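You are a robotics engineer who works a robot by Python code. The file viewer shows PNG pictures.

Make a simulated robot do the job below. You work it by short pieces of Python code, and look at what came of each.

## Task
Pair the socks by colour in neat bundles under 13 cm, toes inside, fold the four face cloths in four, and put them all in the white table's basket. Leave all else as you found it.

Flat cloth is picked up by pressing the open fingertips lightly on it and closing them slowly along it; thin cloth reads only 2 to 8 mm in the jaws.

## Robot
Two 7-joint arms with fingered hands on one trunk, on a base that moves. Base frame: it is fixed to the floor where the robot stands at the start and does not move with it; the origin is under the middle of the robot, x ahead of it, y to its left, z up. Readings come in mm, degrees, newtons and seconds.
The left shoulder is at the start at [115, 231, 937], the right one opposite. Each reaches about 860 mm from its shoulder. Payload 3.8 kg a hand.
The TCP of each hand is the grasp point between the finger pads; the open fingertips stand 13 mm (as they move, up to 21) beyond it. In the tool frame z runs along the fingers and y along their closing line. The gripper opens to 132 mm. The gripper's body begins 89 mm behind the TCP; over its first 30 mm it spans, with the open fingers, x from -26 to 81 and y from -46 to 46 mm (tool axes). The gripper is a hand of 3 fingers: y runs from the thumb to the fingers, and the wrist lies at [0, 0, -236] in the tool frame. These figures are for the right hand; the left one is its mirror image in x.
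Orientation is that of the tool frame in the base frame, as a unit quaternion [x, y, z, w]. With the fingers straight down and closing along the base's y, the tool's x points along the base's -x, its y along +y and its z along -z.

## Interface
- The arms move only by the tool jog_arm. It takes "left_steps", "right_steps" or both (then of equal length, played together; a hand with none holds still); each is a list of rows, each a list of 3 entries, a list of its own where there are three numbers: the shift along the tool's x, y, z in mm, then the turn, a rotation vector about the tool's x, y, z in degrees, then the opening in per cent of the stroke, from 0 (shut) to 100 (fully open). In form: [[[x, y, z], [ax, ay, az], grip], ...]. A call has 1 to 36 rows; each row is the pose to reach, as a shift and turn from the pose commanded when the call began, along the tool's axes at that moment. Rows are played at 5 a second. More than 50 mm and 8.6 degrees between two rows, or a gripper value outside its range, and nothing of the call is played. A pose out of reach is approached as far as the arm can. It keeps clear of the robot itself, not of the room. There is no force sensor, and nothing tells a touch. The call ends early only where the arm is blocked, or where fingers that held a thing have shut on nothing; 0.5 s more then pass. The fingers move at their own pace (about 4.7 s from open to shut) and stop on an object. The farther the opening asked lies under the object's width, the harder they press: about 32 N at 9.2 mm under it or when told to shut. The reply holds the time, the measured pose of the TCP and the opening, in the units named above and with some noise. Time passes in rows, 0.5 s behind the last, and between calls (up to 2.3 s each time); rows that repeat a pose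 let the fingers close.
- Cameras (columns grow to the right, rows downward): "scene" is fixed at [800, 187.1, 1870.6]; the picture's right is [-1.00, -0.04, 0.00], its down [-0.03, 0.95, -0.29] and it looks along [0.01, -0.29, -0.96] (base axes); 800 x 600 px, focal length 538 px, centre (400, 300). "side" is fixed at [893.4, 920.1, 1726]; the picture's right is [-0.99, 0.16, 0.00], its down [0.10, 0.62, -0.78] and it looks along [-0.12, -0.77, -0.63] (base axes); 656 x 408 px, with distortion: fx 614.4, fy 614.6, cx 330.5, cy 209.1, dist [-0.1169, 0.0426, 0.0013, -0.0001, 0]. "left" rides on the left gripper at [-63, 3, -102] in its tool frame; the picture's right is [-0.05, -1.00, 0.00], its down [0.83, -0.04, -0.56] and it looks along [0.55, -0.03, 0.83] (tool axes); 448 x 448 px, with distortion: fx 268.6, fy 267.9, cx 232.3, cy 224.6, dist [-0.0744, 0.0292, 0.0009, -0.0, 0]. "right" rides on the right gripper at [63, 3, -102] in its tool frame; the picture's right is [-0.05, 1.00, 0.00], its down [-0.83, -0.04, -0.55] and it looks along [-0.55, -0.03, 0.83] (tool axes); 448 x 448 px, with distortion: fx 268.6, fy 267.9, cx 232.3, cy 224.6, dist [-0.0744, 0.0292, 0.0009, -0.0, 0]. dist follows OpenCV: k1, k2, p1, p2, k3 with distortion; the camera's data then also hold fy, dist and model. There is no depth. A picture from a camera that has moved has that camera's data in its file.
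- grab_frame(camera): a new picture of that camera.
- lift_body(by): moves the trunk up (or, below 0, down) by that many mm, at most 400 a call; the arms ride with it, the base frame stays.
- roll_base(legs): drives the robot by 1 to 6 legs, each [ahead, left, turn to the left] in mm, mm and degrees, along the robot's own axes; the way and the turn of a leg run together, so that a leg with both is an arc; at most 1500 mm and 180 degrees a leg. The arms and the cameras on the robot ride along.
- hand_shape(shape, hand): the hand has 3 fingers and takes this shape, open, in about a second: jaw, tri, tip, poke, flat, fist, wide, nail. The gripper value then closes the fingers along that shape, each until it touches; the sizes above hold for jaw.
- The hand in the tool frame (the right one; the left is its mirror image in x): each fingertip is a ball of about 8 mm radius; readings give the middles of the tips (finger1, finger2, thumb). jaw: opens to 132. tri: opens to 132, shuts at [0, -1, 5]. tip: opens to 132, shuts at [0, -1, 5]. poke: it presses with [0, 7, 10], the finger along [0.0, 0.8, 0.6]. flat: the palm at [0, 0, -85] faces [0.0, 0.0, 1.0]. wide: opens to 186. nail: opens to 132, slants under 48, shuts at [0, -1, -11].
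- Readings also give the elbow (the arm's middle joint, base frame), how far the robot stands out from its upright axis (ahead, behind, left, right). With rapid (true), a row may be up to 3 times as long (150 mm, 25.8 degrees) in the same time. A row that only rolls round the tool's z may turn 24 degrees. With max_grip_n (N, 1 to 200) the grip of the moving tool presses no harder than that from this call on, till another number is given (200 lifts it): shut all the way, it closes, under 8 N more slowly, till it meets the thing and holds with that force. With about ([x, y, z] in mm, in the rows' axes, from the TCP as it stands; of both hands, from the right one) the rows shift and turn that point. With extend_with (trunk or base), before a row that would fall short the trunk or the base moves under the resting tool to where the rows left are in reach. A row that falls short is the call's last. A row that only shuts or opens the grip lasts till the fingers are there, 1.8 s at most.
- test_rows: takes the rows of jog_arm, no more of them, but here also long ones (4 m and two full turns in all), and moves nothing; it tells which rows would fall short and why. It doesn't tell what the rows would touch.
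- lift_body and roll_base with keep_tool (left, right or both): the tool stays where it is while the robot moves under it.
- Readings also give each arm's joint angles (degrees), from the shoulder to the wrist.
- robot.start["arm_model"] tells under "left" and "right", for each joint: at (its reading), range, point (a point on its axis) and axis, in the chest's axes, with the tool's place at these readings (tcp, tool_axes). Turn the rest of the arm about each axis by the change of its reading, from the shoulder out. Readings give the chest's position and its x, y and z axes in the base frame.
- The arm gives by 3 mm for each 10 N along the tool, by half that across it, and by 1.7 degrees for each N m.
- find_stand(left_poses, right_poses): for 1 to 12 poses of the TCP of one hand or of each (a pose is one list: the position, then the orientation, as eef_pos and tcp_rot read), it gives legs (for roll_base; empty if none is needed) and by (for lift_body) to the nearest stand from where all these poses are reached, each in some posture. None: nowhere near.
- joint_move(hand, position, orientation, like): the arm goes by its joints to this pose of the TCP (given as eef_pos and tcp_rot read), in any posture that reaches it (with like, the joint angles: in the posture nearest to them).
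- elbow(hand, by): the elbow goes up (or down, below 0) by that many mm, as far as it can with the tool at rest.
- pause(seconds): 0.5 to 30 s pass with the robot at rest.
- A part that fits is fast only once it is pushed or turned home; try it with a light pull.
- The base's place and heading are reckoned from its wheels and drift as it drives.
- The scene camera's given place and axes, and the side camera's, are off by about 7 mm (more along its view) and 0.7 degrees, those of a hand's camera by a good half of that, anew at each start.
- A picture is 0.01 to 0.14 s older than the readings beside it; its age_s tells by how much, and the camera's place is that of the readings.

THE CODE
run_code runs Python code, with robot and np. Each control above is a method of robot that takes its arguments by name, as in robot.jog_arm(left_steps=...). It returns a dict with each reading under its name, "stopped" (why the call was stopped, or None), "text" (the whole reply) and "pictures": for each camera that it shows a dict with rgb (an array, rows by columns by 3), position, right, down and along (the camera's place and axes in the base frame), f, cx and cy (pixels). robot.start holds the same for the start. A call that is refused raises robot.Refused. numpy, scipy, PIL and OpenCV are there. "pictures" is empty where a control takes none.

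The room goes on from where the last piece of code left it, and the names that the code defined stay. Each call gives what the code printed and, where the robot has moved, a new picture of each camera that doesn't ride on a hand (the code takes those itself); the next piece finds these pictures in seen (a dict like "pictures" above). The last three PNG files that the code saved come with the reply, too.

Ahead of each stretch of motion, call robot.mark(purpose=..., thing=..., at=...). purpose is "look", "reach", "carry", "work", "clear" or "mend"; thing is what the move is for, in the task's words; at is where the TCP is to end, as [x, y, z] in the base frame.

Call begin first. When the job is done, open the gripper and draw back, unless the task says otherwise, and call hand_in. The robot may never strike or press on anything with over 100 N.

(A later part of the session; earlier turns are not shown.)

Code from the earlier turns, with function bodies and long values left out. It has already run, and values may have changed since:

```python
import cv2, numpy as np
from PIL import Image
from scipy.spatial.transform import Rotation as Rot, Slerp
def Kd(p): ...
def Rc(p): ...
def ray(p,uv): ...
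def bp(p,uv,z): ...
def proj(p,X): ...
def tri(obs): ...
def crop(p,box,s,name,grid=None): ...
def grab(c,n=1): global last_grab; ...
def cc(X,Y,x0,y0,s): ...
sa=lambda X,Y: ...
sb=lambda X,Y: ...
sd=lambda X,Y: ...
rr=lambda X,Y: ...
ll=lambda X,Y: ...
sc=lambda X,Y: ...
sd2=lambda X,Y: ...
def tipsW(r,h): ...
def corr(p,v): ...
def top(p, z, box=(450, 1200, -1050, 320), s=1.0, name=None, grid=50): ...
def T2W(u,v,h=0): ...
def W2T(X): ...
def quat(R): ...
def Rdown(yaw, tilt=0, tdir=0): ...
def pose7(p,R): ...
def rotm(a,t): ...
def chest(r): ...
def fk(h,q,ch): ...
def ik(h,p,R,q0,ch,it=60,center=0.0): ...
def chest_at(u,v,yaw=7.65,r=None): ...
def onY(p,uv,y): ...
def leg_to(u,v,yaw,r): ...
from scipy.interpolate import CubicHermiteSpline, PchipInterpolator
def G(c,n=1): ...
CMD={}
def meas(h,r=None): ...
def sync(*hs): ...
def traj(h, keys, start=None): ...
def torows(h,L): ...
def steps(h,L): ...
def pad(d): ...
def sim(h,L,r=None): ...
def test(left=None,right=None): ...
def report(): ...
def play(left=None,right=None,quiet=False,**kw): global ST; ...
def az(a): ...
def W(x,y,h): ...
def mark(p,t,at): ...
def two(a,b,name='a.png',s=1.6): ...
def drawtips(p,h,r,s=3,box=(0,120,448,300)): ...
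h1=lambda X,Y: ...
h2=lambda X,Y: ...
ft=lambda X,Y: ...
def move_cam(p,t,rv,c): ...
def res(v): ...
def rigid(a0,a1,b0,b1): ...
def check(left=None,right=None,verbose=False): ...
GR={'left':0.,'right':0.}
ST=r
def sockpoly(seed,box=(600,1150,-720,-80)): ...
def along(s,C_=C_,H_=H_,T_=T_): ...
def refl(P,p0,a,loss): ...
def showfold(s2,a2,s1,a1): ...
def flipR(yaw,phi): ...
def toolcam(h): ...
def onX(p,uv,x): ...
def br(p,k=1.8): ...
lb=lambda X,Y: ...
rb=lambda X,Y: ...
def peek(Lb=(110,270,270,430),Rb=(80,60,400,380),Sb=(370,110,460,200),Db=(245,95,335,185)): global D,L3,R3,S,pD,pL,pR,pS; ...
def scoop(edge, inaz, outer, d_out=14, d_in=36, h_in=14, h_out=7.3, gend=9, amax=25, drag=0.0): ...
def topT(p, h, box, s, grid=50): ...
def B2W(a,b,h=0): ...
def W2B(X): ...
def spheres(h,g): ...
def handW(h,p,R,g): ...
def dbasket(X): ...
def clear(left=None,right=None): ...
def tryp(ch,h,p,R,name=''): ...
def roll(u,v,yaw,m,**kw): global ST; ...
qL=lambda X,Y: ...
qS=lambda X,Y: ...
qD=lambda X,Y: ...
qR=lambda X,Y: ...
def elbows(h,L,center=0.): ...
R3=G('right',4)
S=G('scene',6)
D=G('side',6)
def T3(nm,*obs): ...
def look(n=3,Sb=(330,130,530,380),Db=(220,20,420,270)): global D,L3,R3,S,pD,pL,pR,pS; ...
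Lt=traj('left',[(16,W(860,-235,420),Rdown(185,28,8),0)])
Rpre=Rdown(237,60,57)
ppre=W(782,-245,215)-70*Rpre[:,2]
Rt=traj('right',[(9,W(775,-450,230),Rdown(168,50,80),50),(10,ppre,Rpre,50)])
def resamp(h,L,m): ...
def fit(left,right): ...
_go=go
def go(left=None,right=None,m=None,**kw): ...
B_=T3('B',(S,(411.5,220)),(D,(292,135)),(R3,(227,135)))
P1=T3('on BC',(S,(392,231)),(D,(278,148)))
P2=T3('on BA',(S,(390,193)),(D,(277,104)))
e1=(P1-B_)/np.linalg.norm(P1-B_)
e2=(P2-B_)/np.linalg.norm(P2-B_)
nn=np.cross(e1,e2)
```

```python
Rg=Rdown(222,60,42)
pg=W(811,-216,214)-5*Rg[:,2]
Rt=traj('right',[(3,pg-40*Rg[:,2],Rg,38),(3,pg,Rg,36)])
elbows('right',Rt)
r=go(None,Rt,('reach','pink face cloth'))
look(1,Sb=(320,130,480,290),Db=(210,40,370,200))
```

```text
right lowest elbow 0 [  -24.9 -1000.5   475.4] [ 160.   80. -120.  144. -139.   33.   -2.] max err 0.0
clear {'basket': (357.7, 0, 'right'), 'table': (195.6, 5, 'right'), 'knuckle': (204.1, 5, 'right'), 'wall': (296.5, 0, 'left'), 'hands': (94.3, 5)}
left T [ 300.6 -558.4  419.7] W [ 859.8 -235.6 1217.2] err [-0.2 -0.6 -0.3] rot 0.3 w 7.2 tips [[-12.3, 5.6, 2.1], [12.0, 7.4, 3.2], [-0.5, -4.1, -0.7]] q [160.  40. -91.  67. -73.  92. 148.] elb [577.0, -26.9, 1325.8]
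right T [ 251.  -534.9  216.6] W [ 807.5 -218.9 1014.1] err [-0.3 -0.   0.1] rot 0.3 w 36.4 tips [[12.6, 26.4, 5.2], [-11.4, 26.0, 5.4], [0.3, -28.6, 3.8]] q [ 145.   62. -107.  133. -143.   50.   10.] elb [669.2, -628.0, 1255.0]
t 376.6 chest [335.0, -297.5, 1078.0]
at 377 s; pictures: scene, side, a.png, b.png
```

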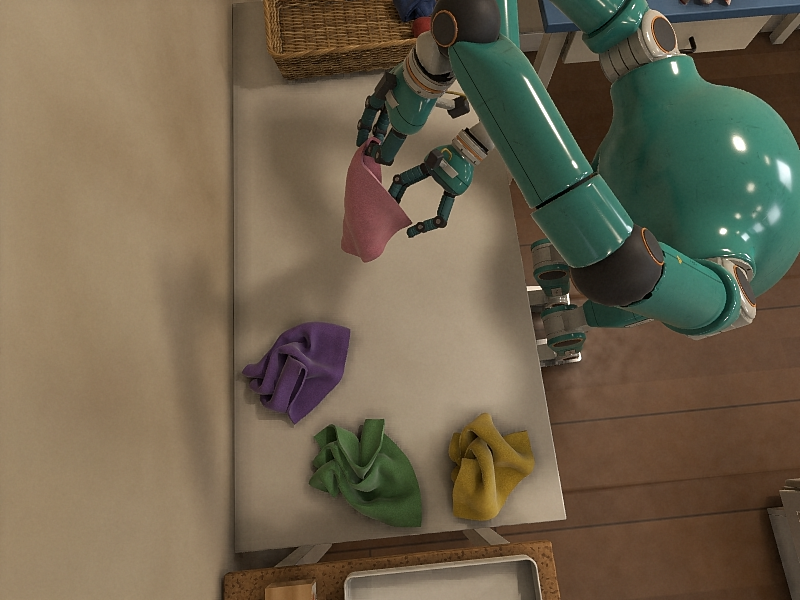

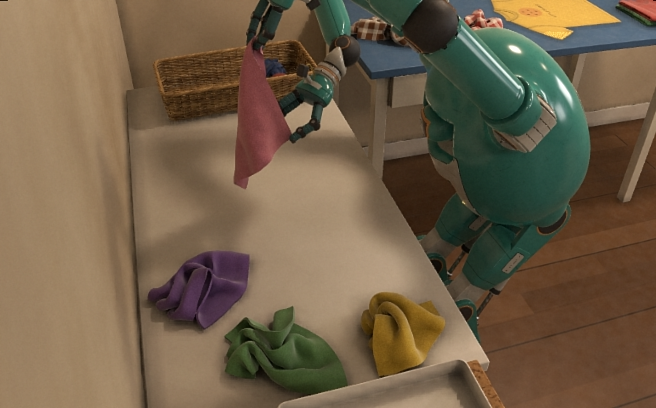

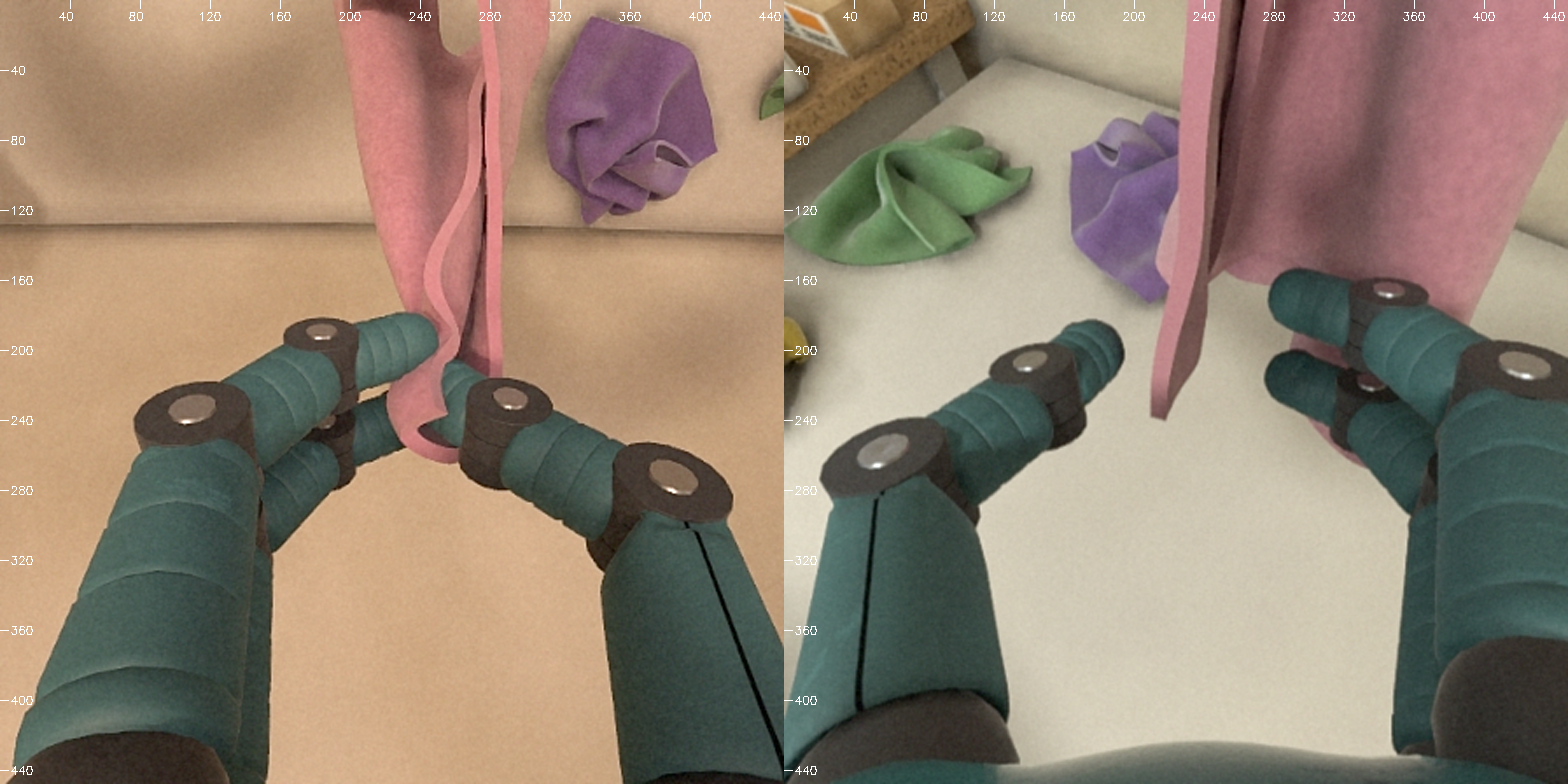

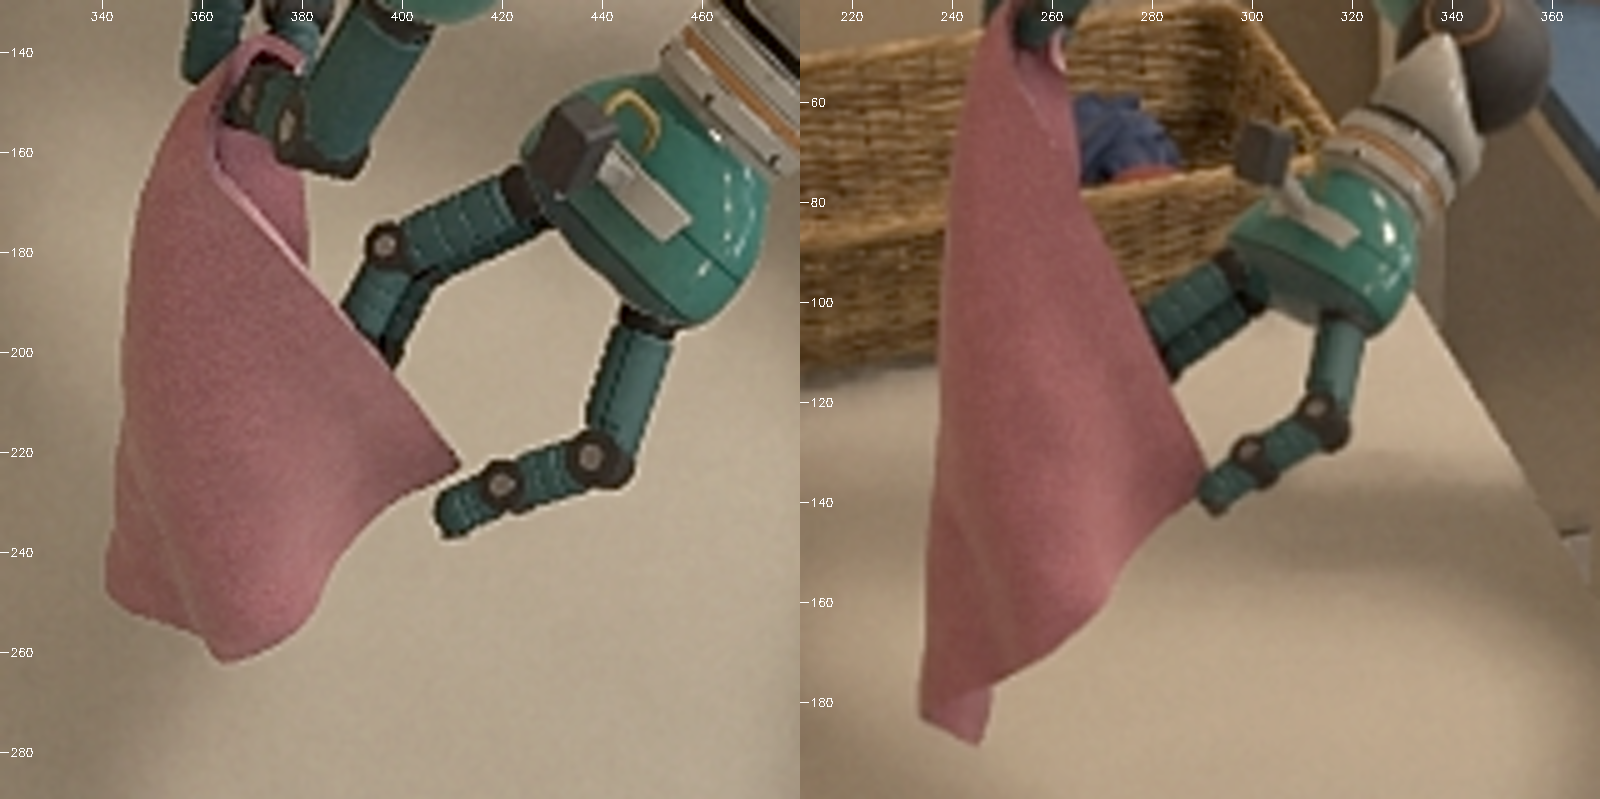

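```python
B_=T3('B',(S,(411.5,222)),(R3,(213,238)),(D,(291,136)))
p,R=CMD['right']; t=R.T@(B_-p); print('corner in tool',t.round())
dp=R@np.array([t[0]+16,0,t[2]+13]); print(dp.round())
if np.linalg.norm(dp)<5: dp*=0
Rt=traj('right',[(3,p+dp,None,22),(5,None,None,0),(2,None,None,0)])
r=go(None,Rt,None)
look(1,Sb=(320,130,480,290),Db=(210,40,370,200))
```

```text
B [ 794. -219.] h 207 [0.8, 3.6, 2.9]
corner in tool [-14.  -9.  -4.]
[ 6.  6. -2.]
clear {'basket': (405.0, 0, 'right'), 'table': (193.3, 2, 'right'), 'knuckle': (201.8, 2, 'right'), 'wall': (296.5, 0, 'left'), 'hands': (90.7, 2)}
left T [ 300.7 -558.3  419.8] W [ 859.8 -235.5 1217.3] err [-0.2 -0.5 -0.2] rot 0.3 w 7.2 tips [[-12.3, 5.6, 2.1], [12.0, 7.4, 3.2], [-0.5, -4.1, -0.7]] q [160.  40. -91.  67. -73.  92. 148.] elb [577.0, -26.9, 1325.8]
right T [ 258.6 -530.3  214.4] W [ 814.4 -213.4 1011.9] err [ 0.2 -0.3  0.2] rot 0.2 w 6.2 tips [[12.0, 7.7, 2.8], [-12.1, 5.6, 3.2], [0.1, -4.4, 1.0]] q [ 144.   60. -107.  131. -143.   49.   10.] elb [671.9, -623.2, 1253.0]
t 379.6 chest [335.0, -297.4, 1078.0]
at 380 s; pictures: scene, side, a.png, b.png
```

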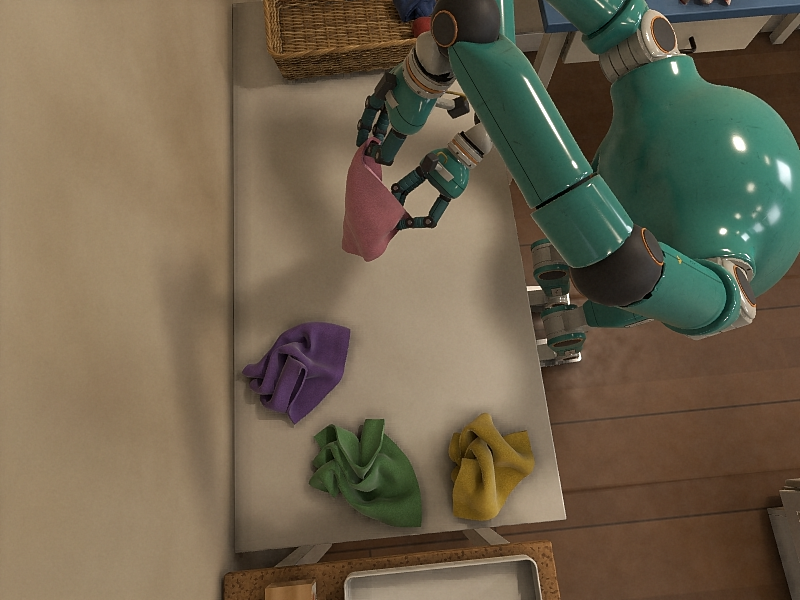

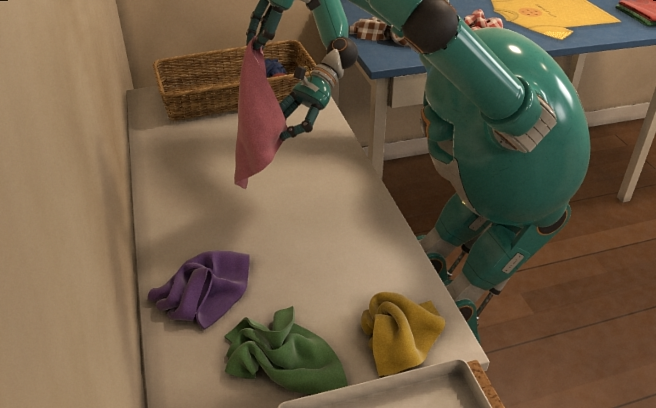

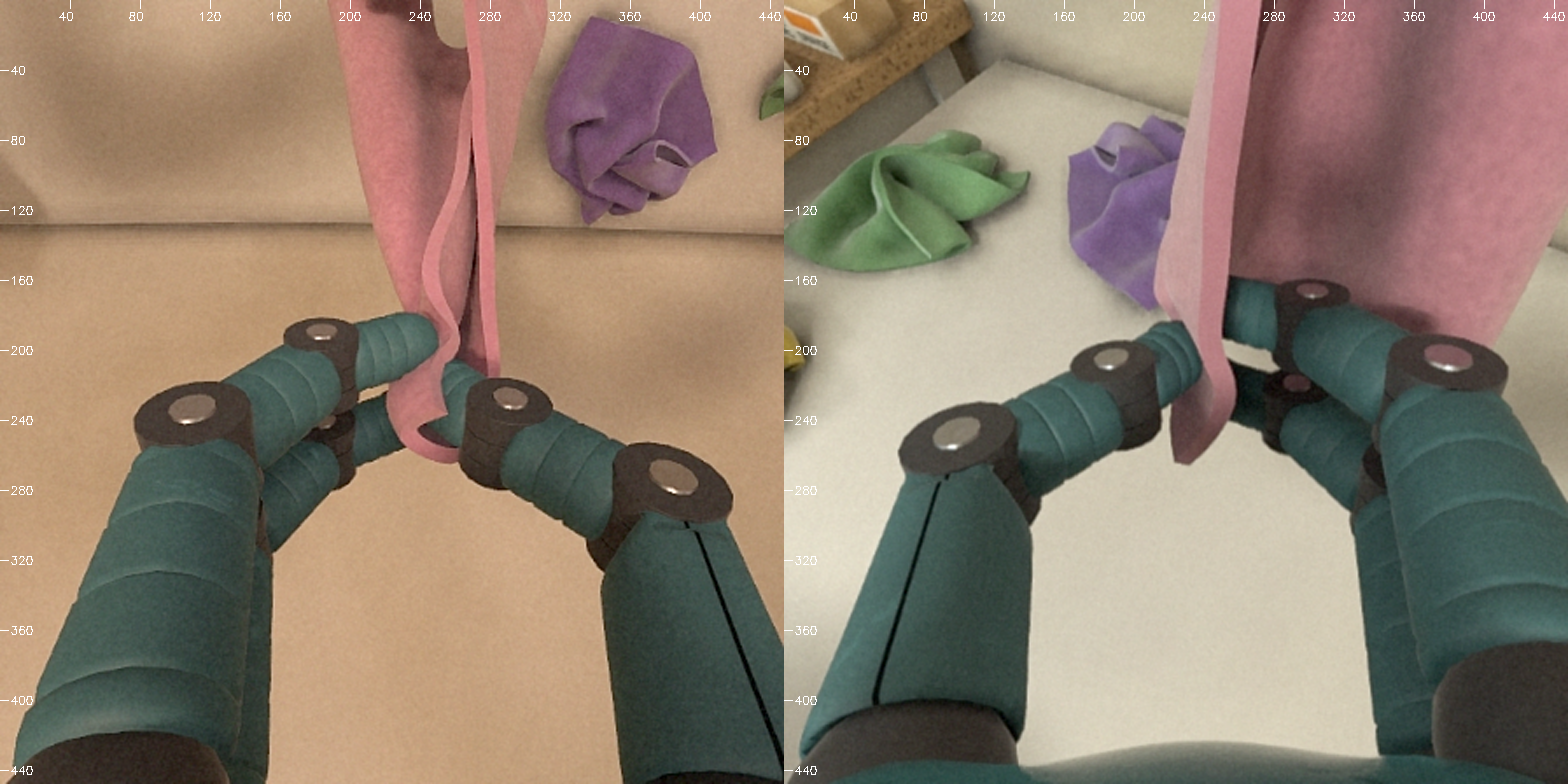

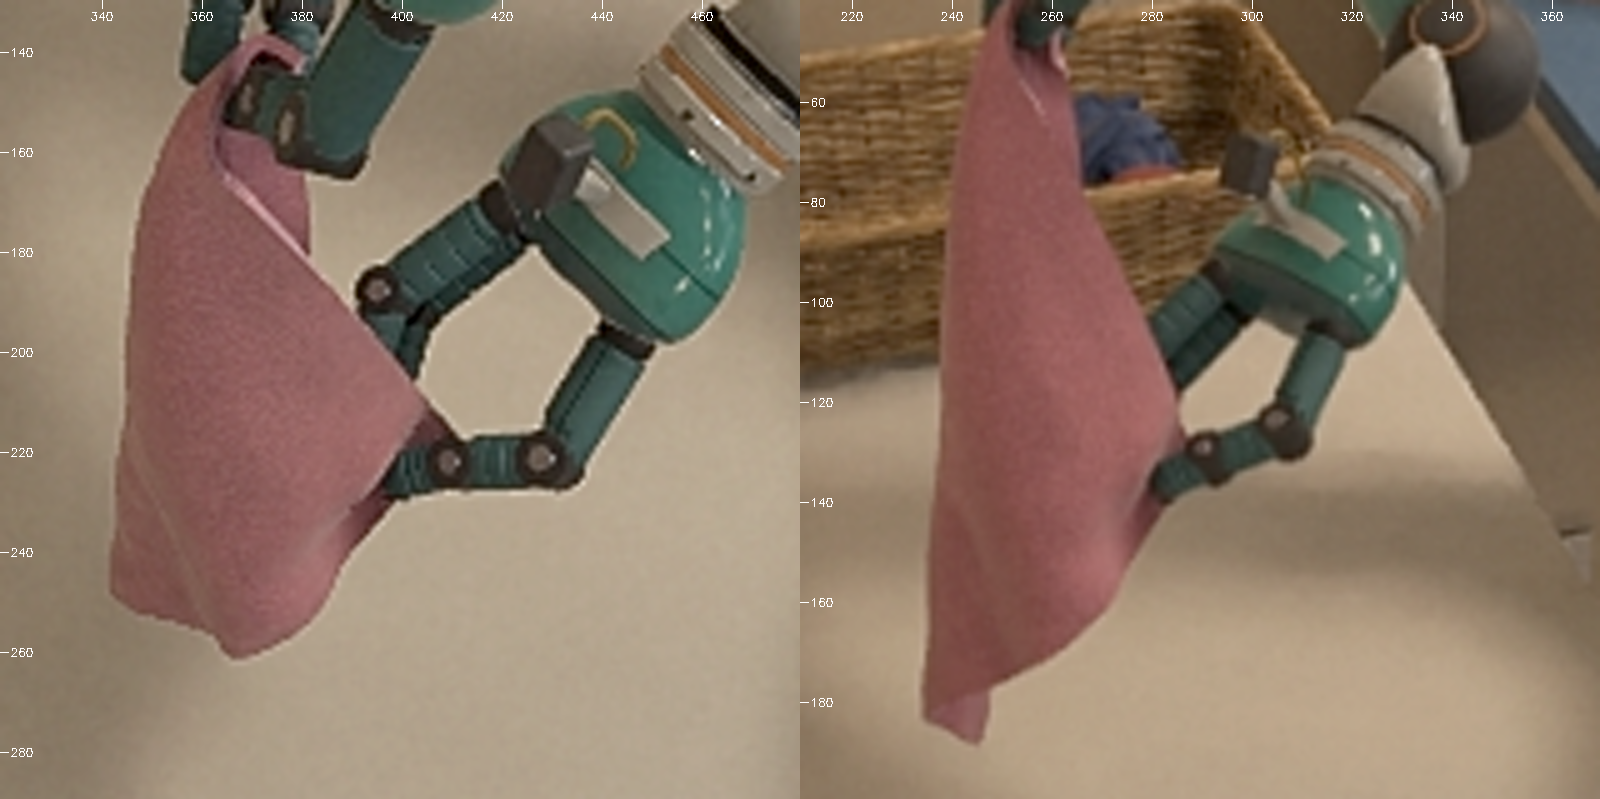

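```python
def steps2(h,L):
    # like steps, but rows that only roll about the tool's z may turn further
    P=[CMD[h]]+[l[:2] for l in L]; a=b=0
    for (p0,R0),(p1,R1) in zip(P,P[1:]):
        rv=np.degrees(Rot.from_matrix(R0.T@R1).as_rotvec()); d_=np.linalg.norm(p1-p0); ang=np.linalg.norm(rv)
        if d_<0.05 and np.hypot(rv[0],rv[1])<0.02: ang*=8.5/23.5
        a=max(a,d_); b=max(b,ang)
    return a,b
steps0=steps; steps=steps2
p,R=CMD['right']
Rt=traj('right',[(4,None,None,30),(3,p-62*R[:,2]+np.array([6,-12,-6]),Rdown(228,60,48),40),(10,W(836,-372,252),Rdown(280,60,100),42)])
pl,Rl=CMD['left']
n1=20; prof=np.concatenate([np.zeros(6),(1-np.cos(np.linspace(0,np.pi,n1+1)[1:]))/2*0.55+np.linspace(0,1,n1+1)[1:]*0.45])
Lt=[(pl,Rl@Rot.from_euler('z',295*s_,degrees=True).as_matrix(),0.) for s_ in prof]
print(np.abs(Lt[-1][1]-Rdown(-110,28,8)).max(), np.diff(prof).max()*295)
elbows('right',Rt); elbows('left',Lt)
q=np.array(ST['left_joint angles']); ch=chest(ST)
for p_,R_,g_ in Lt: q,e,pts=ik('left',p_,R_,q,ch,it=14,center=0.)
print(q.round(),e)
```

```text
3.885780586188048e-16 19.32824597638873
right lowest elbow 3 [  63.4 -917.3  454.4] [ 144.   61. -107.  132. -144.   49.   10.] max err 21.3
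left lowest elbow 25 [  71.2 -315.4  501.3] [ 152.   39.  -76.   66.  -84.  100. -146.] max err 0.0
[ 152.   39.  -76.   66.  -84.  100. -146.] 9.244843860915268e-05
at 380 s; pictures: none, as the robot has not moved
```

```python
Rt=traj('right',[(4,None,None,30),(4,W(786,-268,232),Rdown(238,54,58),40),(10,W(836,-372,252),Rdown(280,60,100),42)])
elbows('right',Rt)
r=go(Lt,Rt,('mend','pink face cloth'))
look(1,Sb=(300,100,500,350),Db=(190,0,390,250))
```

```text
right lowest elbow 17 [    2.5 -1033.8   379.2] [ 123.   84.  -91.   93.  -16.   62. -167.] max err 0.0
clear {'basket': (252.3, 17, 'right'), 'table': (193.3, 0, 'right'), 'knuckle': (201.8, 0, 'right'), 'wall': (289.7, 25, 'left'), 'hands': (88.5, 4)}
left 26 rows, max step 0.0 mm 7.0 deg
left sim err 0.0@4 qmin [ 153.   39.  -88.   66.  -83.   94. -146.] qmax [158.  40. -77.  66. -75. 100. 148.] elbow zmin 1300
right 26 rows, max step 21.4 mm 4.3 deg
right sim err 0.0@12 qmin [  79.   62.  -97.   91. -141.   36. -145.] qmax [136.  88. -21. 134. -43.  81.   3.] elbow zmin 1027
left hand would fall short: row 18, 19, 20, 21, 22, 23, 24, 25, 26 (row 18: joint 1, 7 at its end (1 is at the shoulder); short by 1.0 mm and 144.0 degrees; another posture of the arm reaches the last pose; with extend_with the robot looks for a place from which the rows are in reach)
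left fingertips at the last pose, as now bent (base frame): [[862.0, -249.0, 1215.0], [870.0, -227.0, 1220.0], [856.0, -234.0, 1216.0]]
right fingertips at the last pose, as now bent (base frame): [[842.0, -362.0, 1059.0], [843.0, -374.0, 1038.0], [831.0, -372.0, 1049.0]]
Traceback (most recent call last):
  File "code146", line 3, in <module>
    r=go(Lt,Rt,('mend','pink face cloth'))
  File "code141", line 14, in go
    left,right=fit(left,right); return _go(left,right,m,**kw)
                                       ~~~^^^^^^^^^^^^^^^^^^^
  File "code44", line 42, in go
    assert check(left,right),'not in reach'
           ~~~~~^^^^^^^^^^^^
AssertionError: not in reach
at 380 s; pictures: scene, side
```

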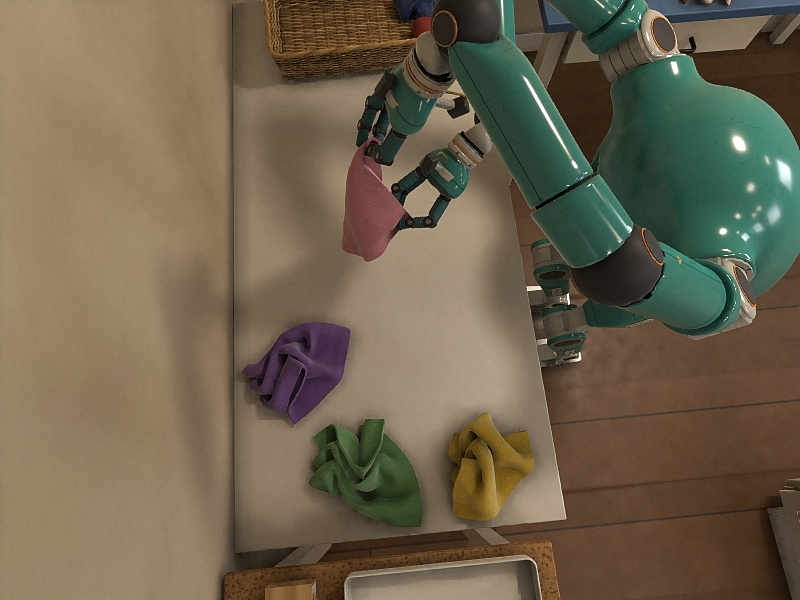

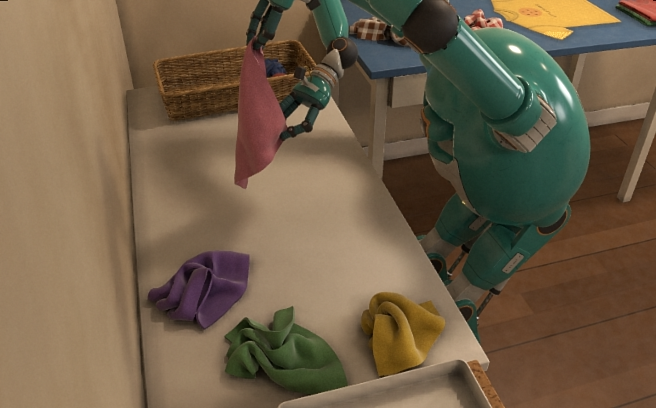

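```python
def torows(h,L):
    p0,R0=CMD[h]; out=[]; prev=np.zeros(3)
    for p,R,g in L:
        rv=Rot.from_matrix(R0.T@R).as_rotvec(degrees=True); a=np.linalg.norm(rv)
        if a>1e-6:
            alt=rv/a*(a-360)
            if np.linalg.norm(alt-prev)<np.linalg.norm(rv-prev): rv=alt
        prev=rv
        out.append([[float(x) for x in R0.T@(p-p0)],[float(x) for x in rv],float(np.clip(g/1.32,0,100))])
    return out
Rt=traj('right',[(4,None,None,30),(4,W(786,-268,232),Rdown(215,54,58),40),(8,W(815,-350,250),Rdown(160,56,82),42),(9,W(836,-372,252),Rdown(100,60,100),42)])
elbows('right',Rt); print(steps('right',Rt))
r=go(Lt,Rt,('mend','pink face cloth'))
look(1,Sb=(300,100,500,350),Db=(190,0,390,250))
```

```text
right lowest elbow 15 [  -39.2 -1046.    415.3] [ 142.   91. -109.  114.  -28.   37.  -41.] max err 0.0
(np.float64(21.39266999175487), np.float64(8.462410500287481))
clear {'basket': (237.8, 25, 'right'), 'table': (193.3, 0, 'right'), 'knuckle': (201.7, 4, 'right'), 'wall': (289.7, 25, 'left'), 'hands': (85.9, 4)}
left T [ 300.4 -559.   419.8] W [ 859.6 -236.2 1217.3] err [-0.4 -1.2 -0.2] rot 0.4 w 4.0 tips [[-12.0, 4.0, 2.4], [12.2, 6.1, 3.0], [0.8, -3.1, 0.1]] q [ 153.   39.  -77.   67.  -83.  100. -146.] elb [599.0, -25.0, 1300.0]
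right T [ 258.6 -690.2  252.3] W [ 835.7 -371.8 1049.8] err [-0.3  0.2  0.3] rot 0.3 w 38.8 tips [[11.8, 27.6, 5.9], [-11.5, 28.2, 6.1], [0.3, -29.0, 4.0]] q [ 136.   83. -109.   93.   -8.   61.    7.] elb [624.0, -736.9, 1204.1]
t 385.9 chest [335.5, -297.6, 1076.5]
at 386 s; pictures: scene, side, a.png, b.png
```

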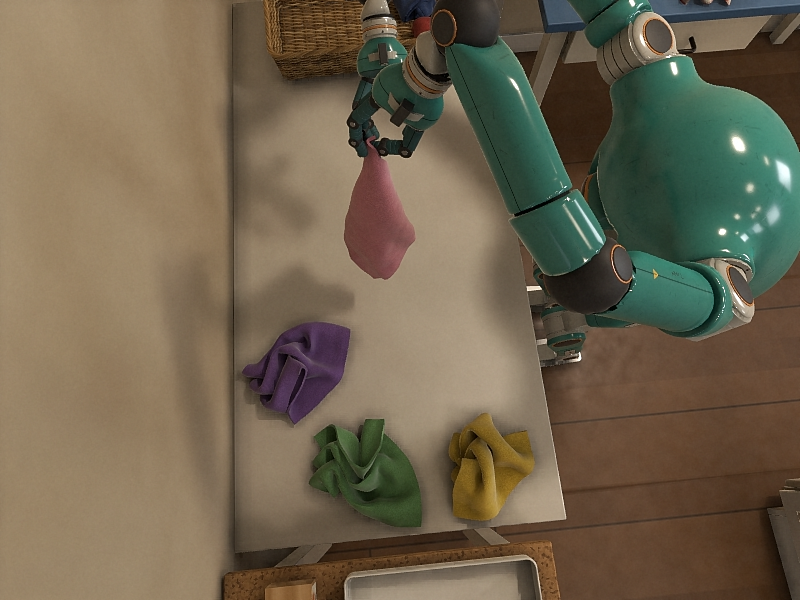

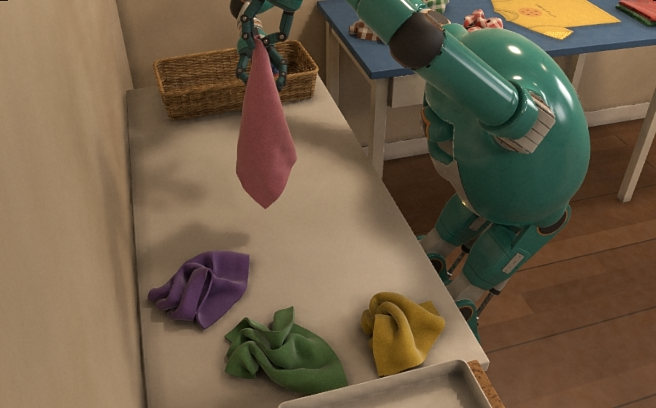

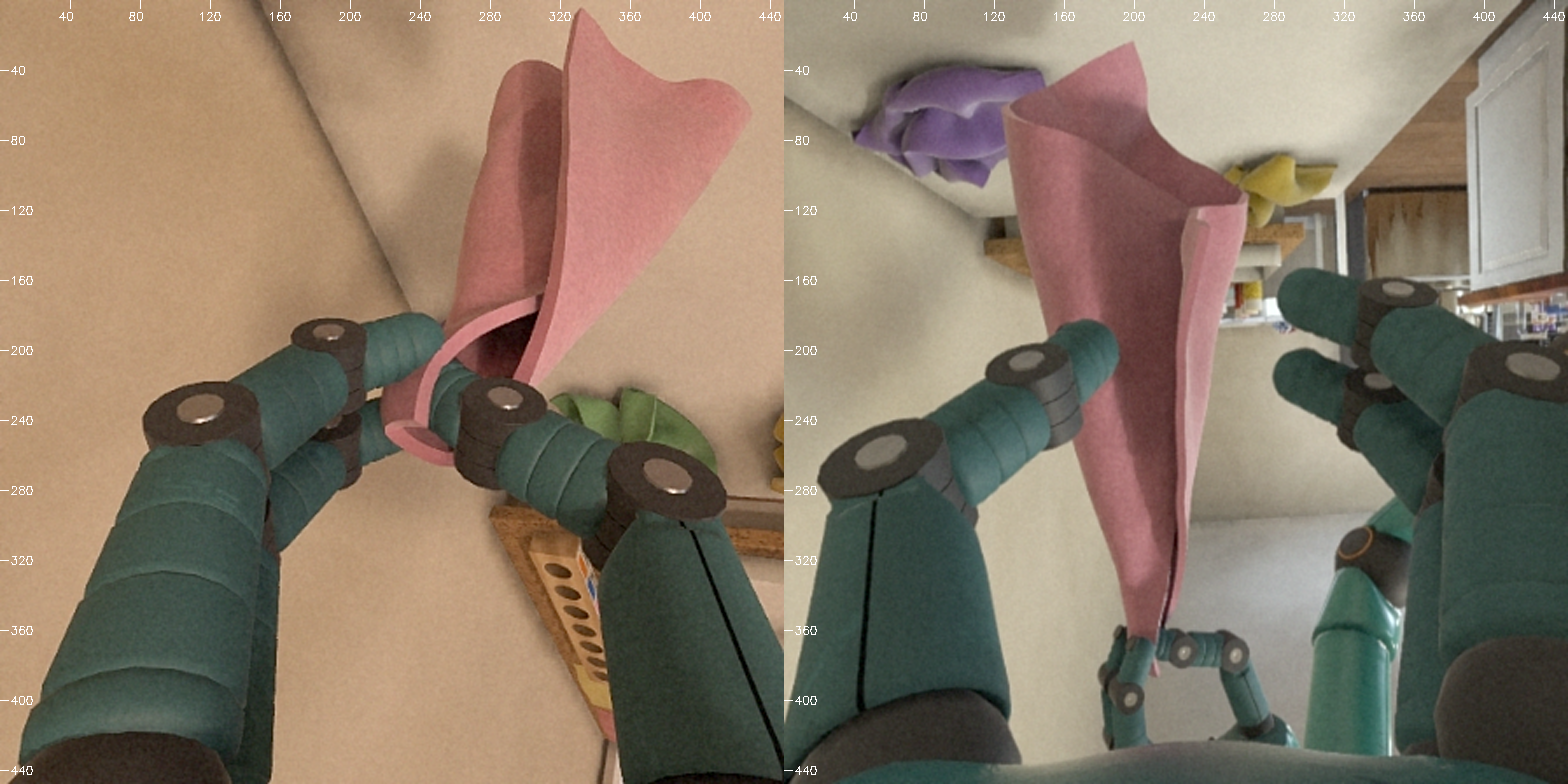

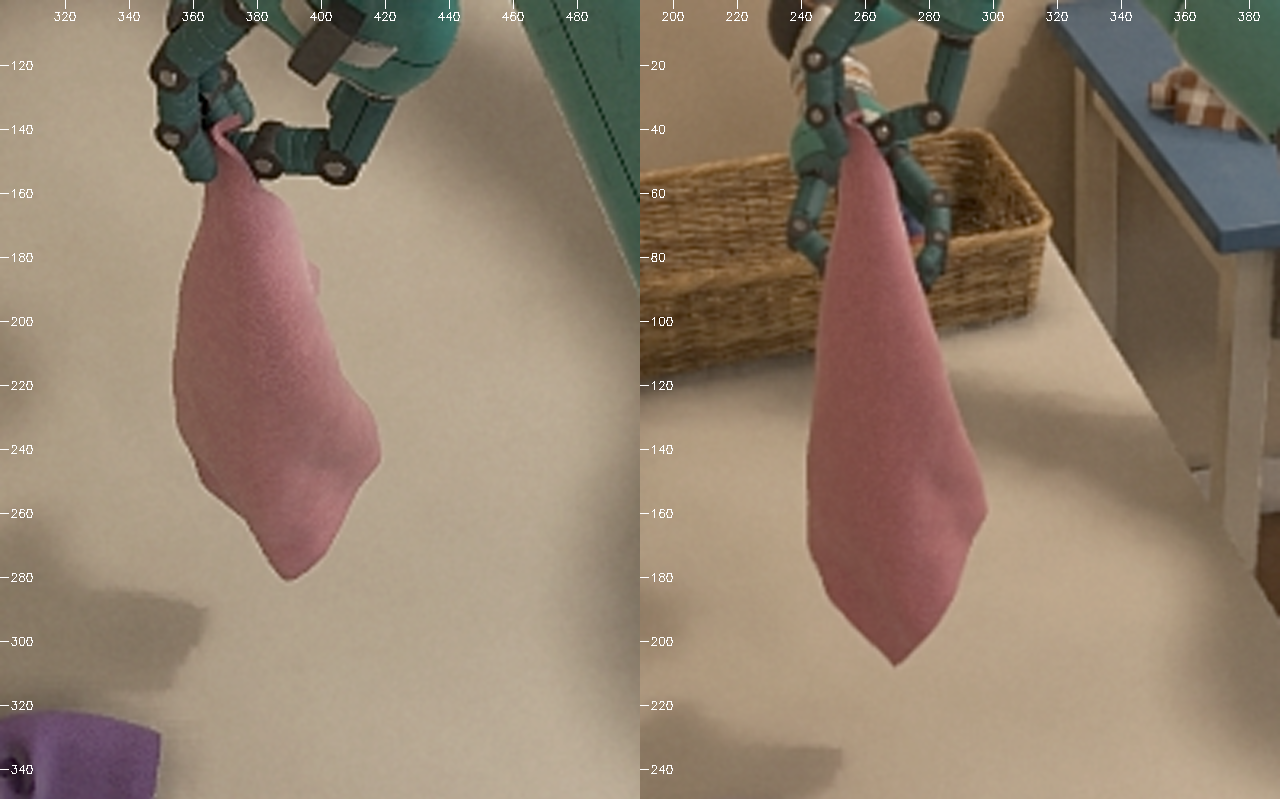

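```python
L3=G('left',1);R3=G('right',1)
a=crop(br(L3,1.3),(260,0,448,160),5,'a.png',20); b=crop(br(R3,1.3),(160,60,320,220),5,'a.png',20); Image.fromarray(np.hstack([a,b])).save('a.png')
```

```text
at 389 s; pictures: a.png
```

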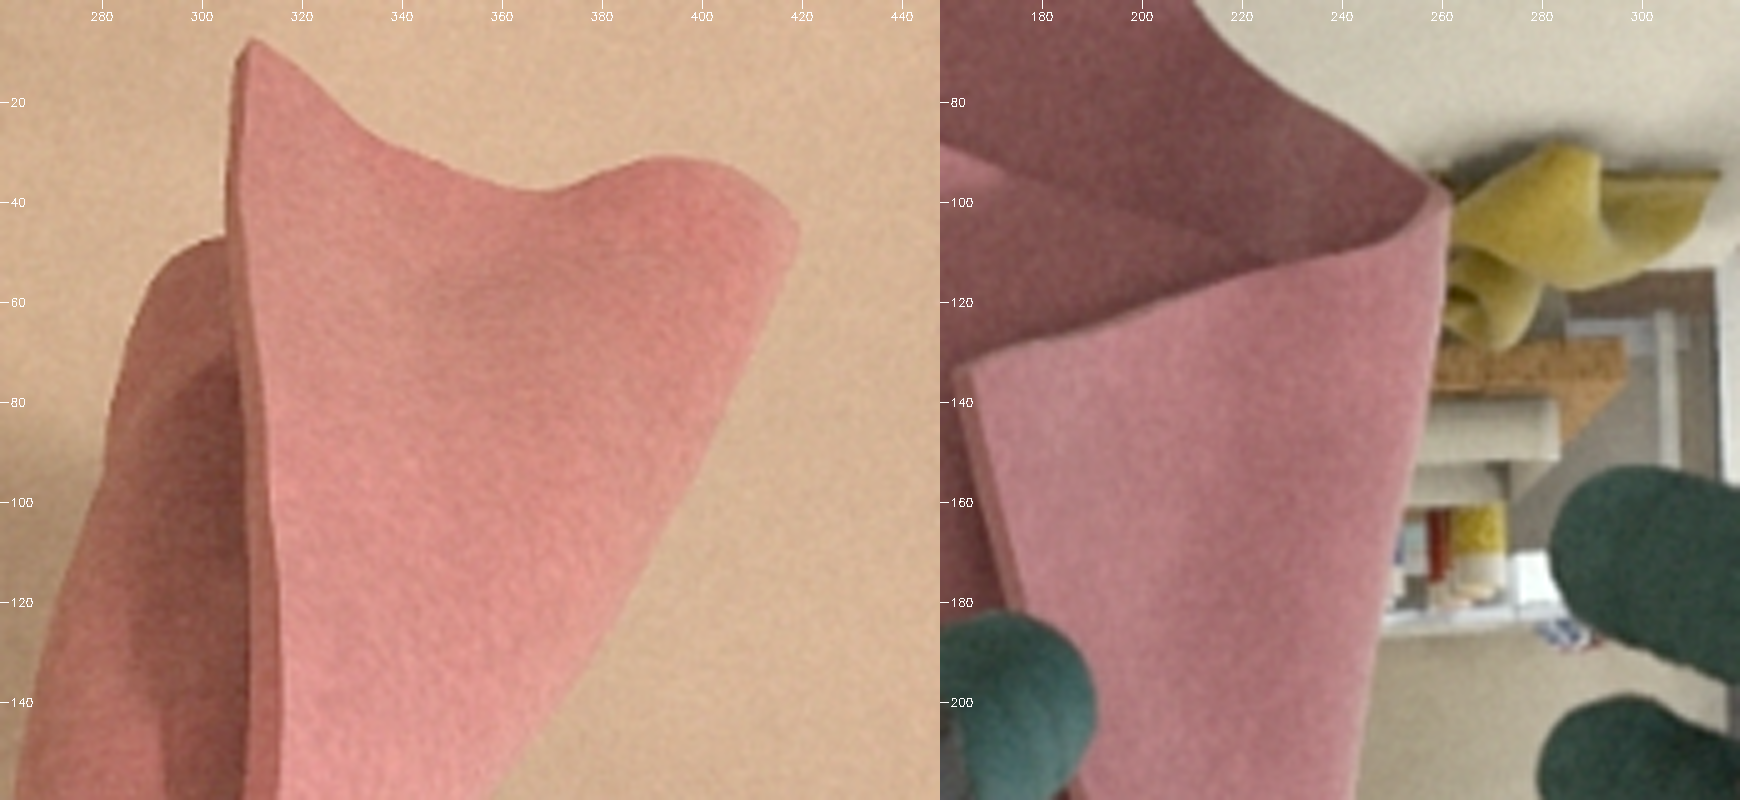

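```python
def pinkmask(im):
    m=im.astype(int); return (m[...,0]-m[...,1]>55)&(m[...,2]>m[...,1]-12)
def topmost(q,box,mask=pinkmask):
    k=mask(q['rgb'][box[1]:box[3],box[0]:box[2]]); k=cv2.morphologyEx(k.astype(np.uint8),cv2.MORPH_OPEN,np.ones((2,2),np.uint8)); ys,xs=np.nonzero(k); j=ys<=ys.min()+1
    return (round(xs[j].mean()+box[0],1),ys.min()+box[1])
for i in range(24):
    q=G('left',1); print(topmost(q,(250,0,448,120)),end=' ')
L3=G('left',1);R3=G('right',1)
a=crop(br(L3,1.3),(260,0,448,160),5,'a.png',20); b=crop(br(R3,1.3),(140,60,300,220),5,'a.png',20); Image.fromarray(np.hstack([a,b])).save('a.png')
```

```text
(np.float64(318.5), np.int64(21)) (np.float64(319.0), np.int64(20)) (np.float64(324.0), np.int64(9)) (np.float64(320.5), np.int64(8)) (np.float64(319.5), np.int64(14)) (np.float64(320.0), np.int64(6)) (np.float64(339.5), np.int64(29)) (np.float64(322.0), np.int64(9)) (np.float64(319.5), np.int64(17)) (np.float64(324.2), np.int64(19)) (np.float64(325.5), np.int64(16)) (np.float64(329.5), np.int64(17)) (np.float64(321.5), np.int64(18)) (np.float64(328.0), np.int64(14)) (np.float64(319.5), np.int64(9)) (np.float64(319.5), np.int64(12)) (np.float64(322.0), np.int64(7)) (np.float64(335.7), np.int64(30)) (np.float64(323.5), np.int64(9)) (np.float64(320.2), np.int64(9)) (np.float64(320.8), np.int64(7)) (np.float64(322.5), np.int64(7)) (np.float64(325.4), np.int64(13)) (np.float64(320.5), np.int64(5))
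at 392 s; pictures: a.png
```

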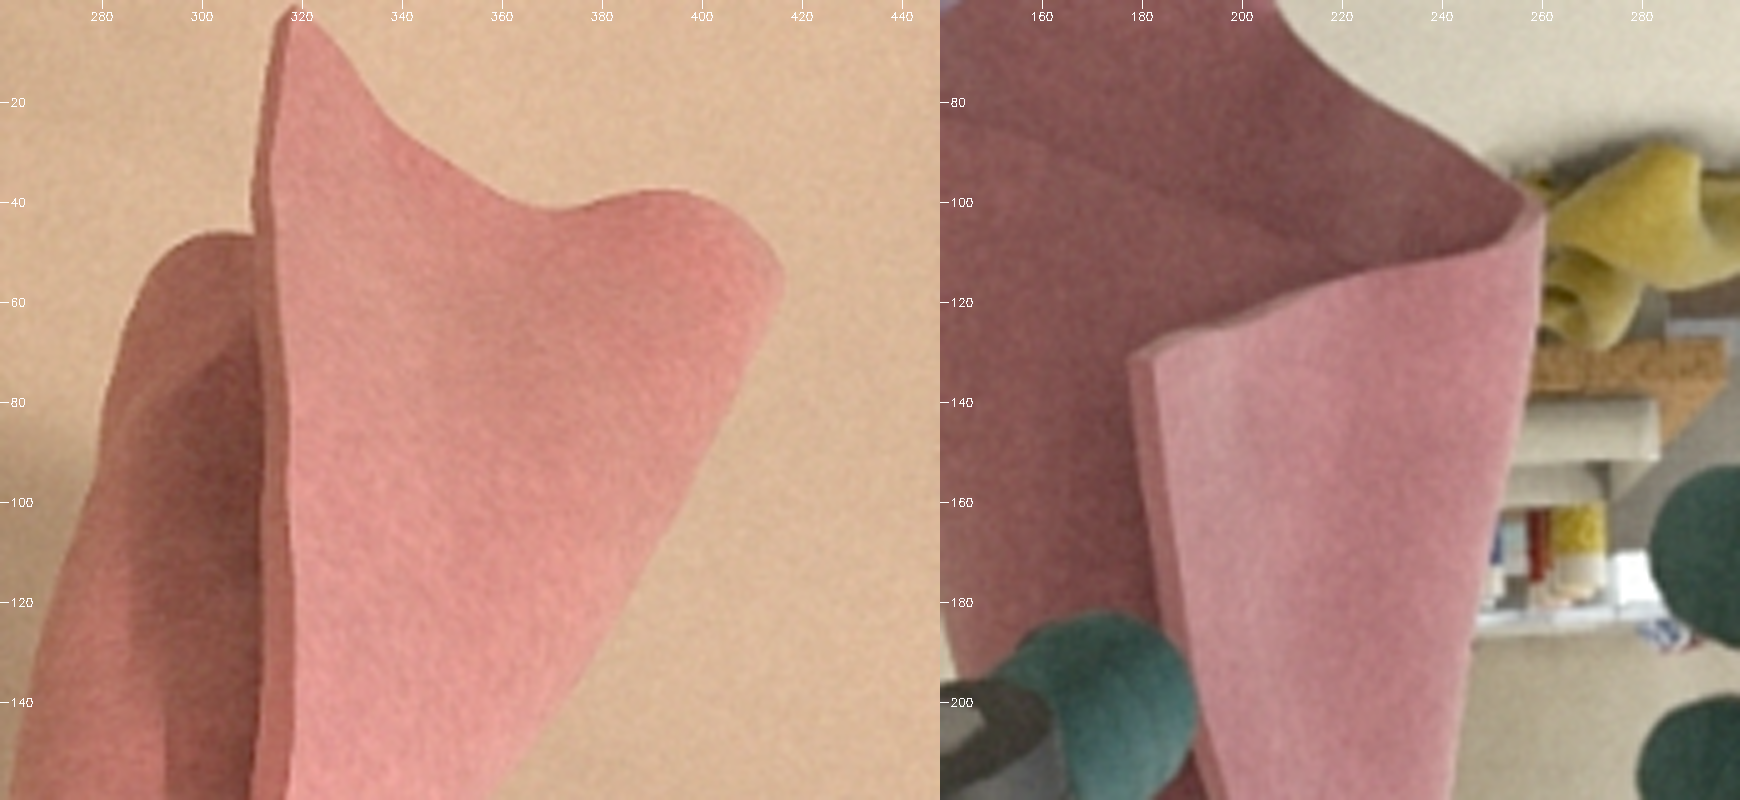

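```python
L3=G('left',3);R3=G('right',3)
a=crop(br(L3,1.3),(260,0,448,160),5,'a.png',20); b=crop(br(R3,1.3),(140,60,300,220),5,'a.png',20); Image.fromarray(np.hstack([a,b])).save('a.png')
T3('B',(L3,(318,1)),(R3,(180,130))); T3('ruffle',(L3,(416,55)),(R3,(260,100)));
```

```text
B [ 864. -300.] h 200 [2.4, 2.4]
ruffle [ 787. -229.] h 151 [2.7, 2.7]
at 392 s; pictures: a.png
```

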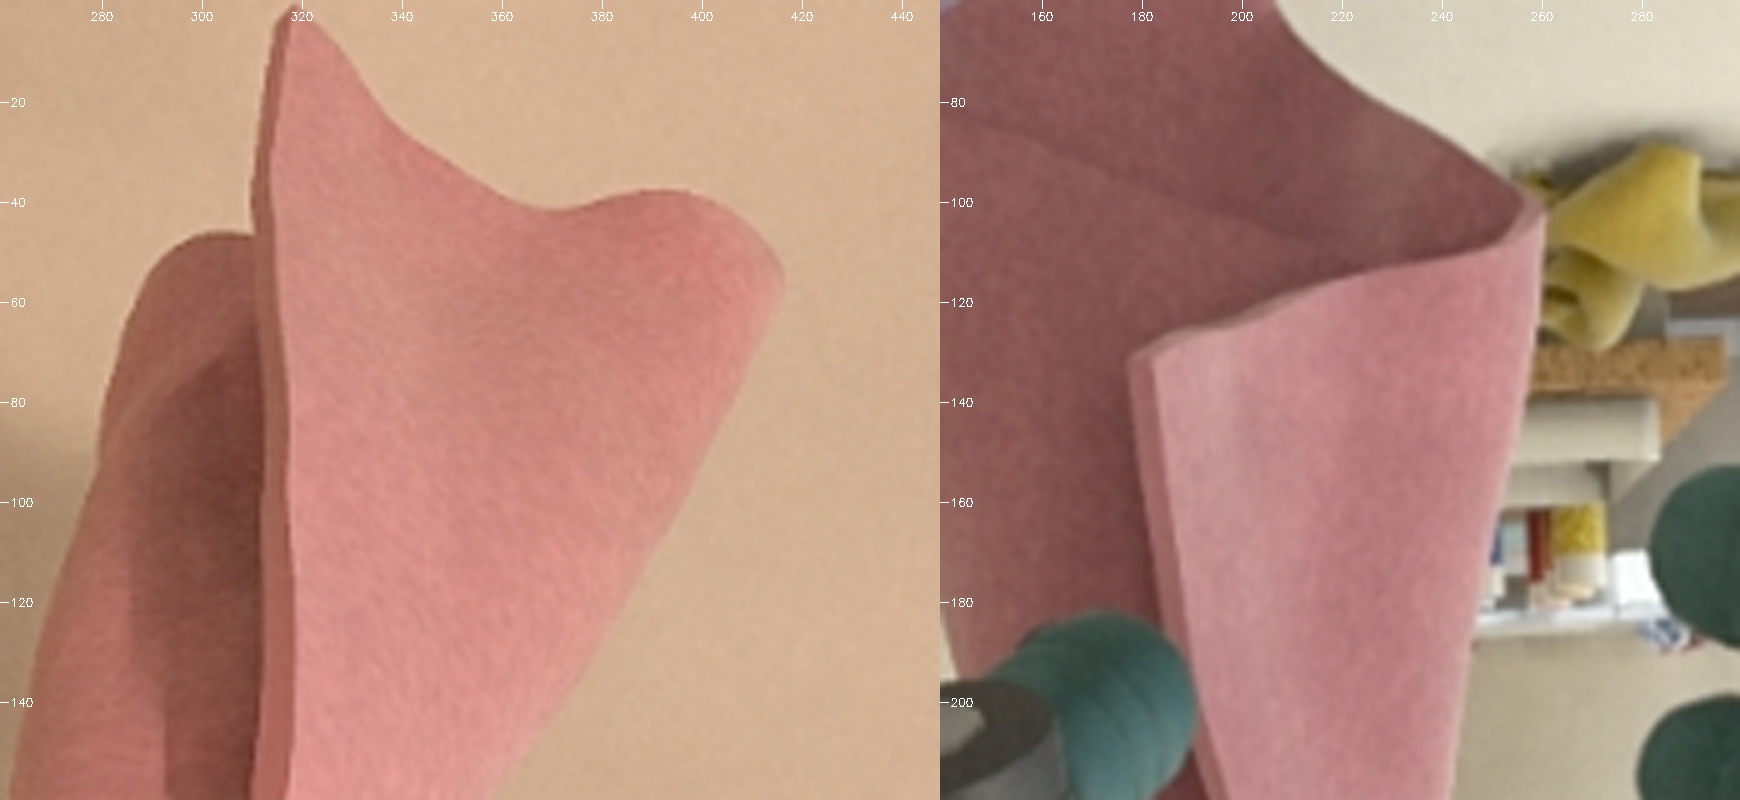

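```python
Rg=Rdown(116,60,116)
pg=W(852,-285,210)-5*Rg[:,2]
Rt=traj('right',[(3,pg-48*Rg[:,2]+np.array([4,0,0]),Rg,36),(3,pg,Rg,34)])
elbows('right',Rt)
r=go(None,Rt,('reach','pink face cloth'))
Rold=R3
look(1,Sb=(320,130,480,290),Db=(210,40,370,200))
```

```text
right lowest elbow 5 [  88.1 -936.1  380.1] [ 128.   61. -105.   72.   -5.   73.   -4.] max err 0.0
clear {'basket': (243.7, 0, 'right'), 'table': (190.3, 5, 'right'), 'knuckle': (190.3, 5, 'right'), 'wall': (203.9, 2, 'right'), 'hands': (137.3, 5)}
left T [ 300.5 -558.9  419.8] W [ 859.7 -236.1 1217.3] err [-0.3 -1.1 -0.2] rot 0.4 w 4.0 tips [[-12.0, 4.0, 2.4], [12.2, 6.1, 3.0], [0.8, -3.1, 0.1]] q [ 153.   39.  -77.   67.  -83.  100. -146.] elb [599.0, -25.0, 1300.0]
right T [ 287.8 -610.7  212.7] W [ 854.  -289.2 1010.2] err [ 0.1 -0.3  0.2] rot 0.2 w 34.4 tips [[12.4, 24.1, 5.2], [-12.3, 24.3, 5.5], [0.1, -27.5, 4.1]] q [ 128.   61. -105.   72.   -5.   72.   -4.] elb [699.1, -639.0, 1178.2]
t 393.3 chest [335.4, -297.5, 1077.0]
at 394 s; pictures: scene, side, a.png, b.png
```

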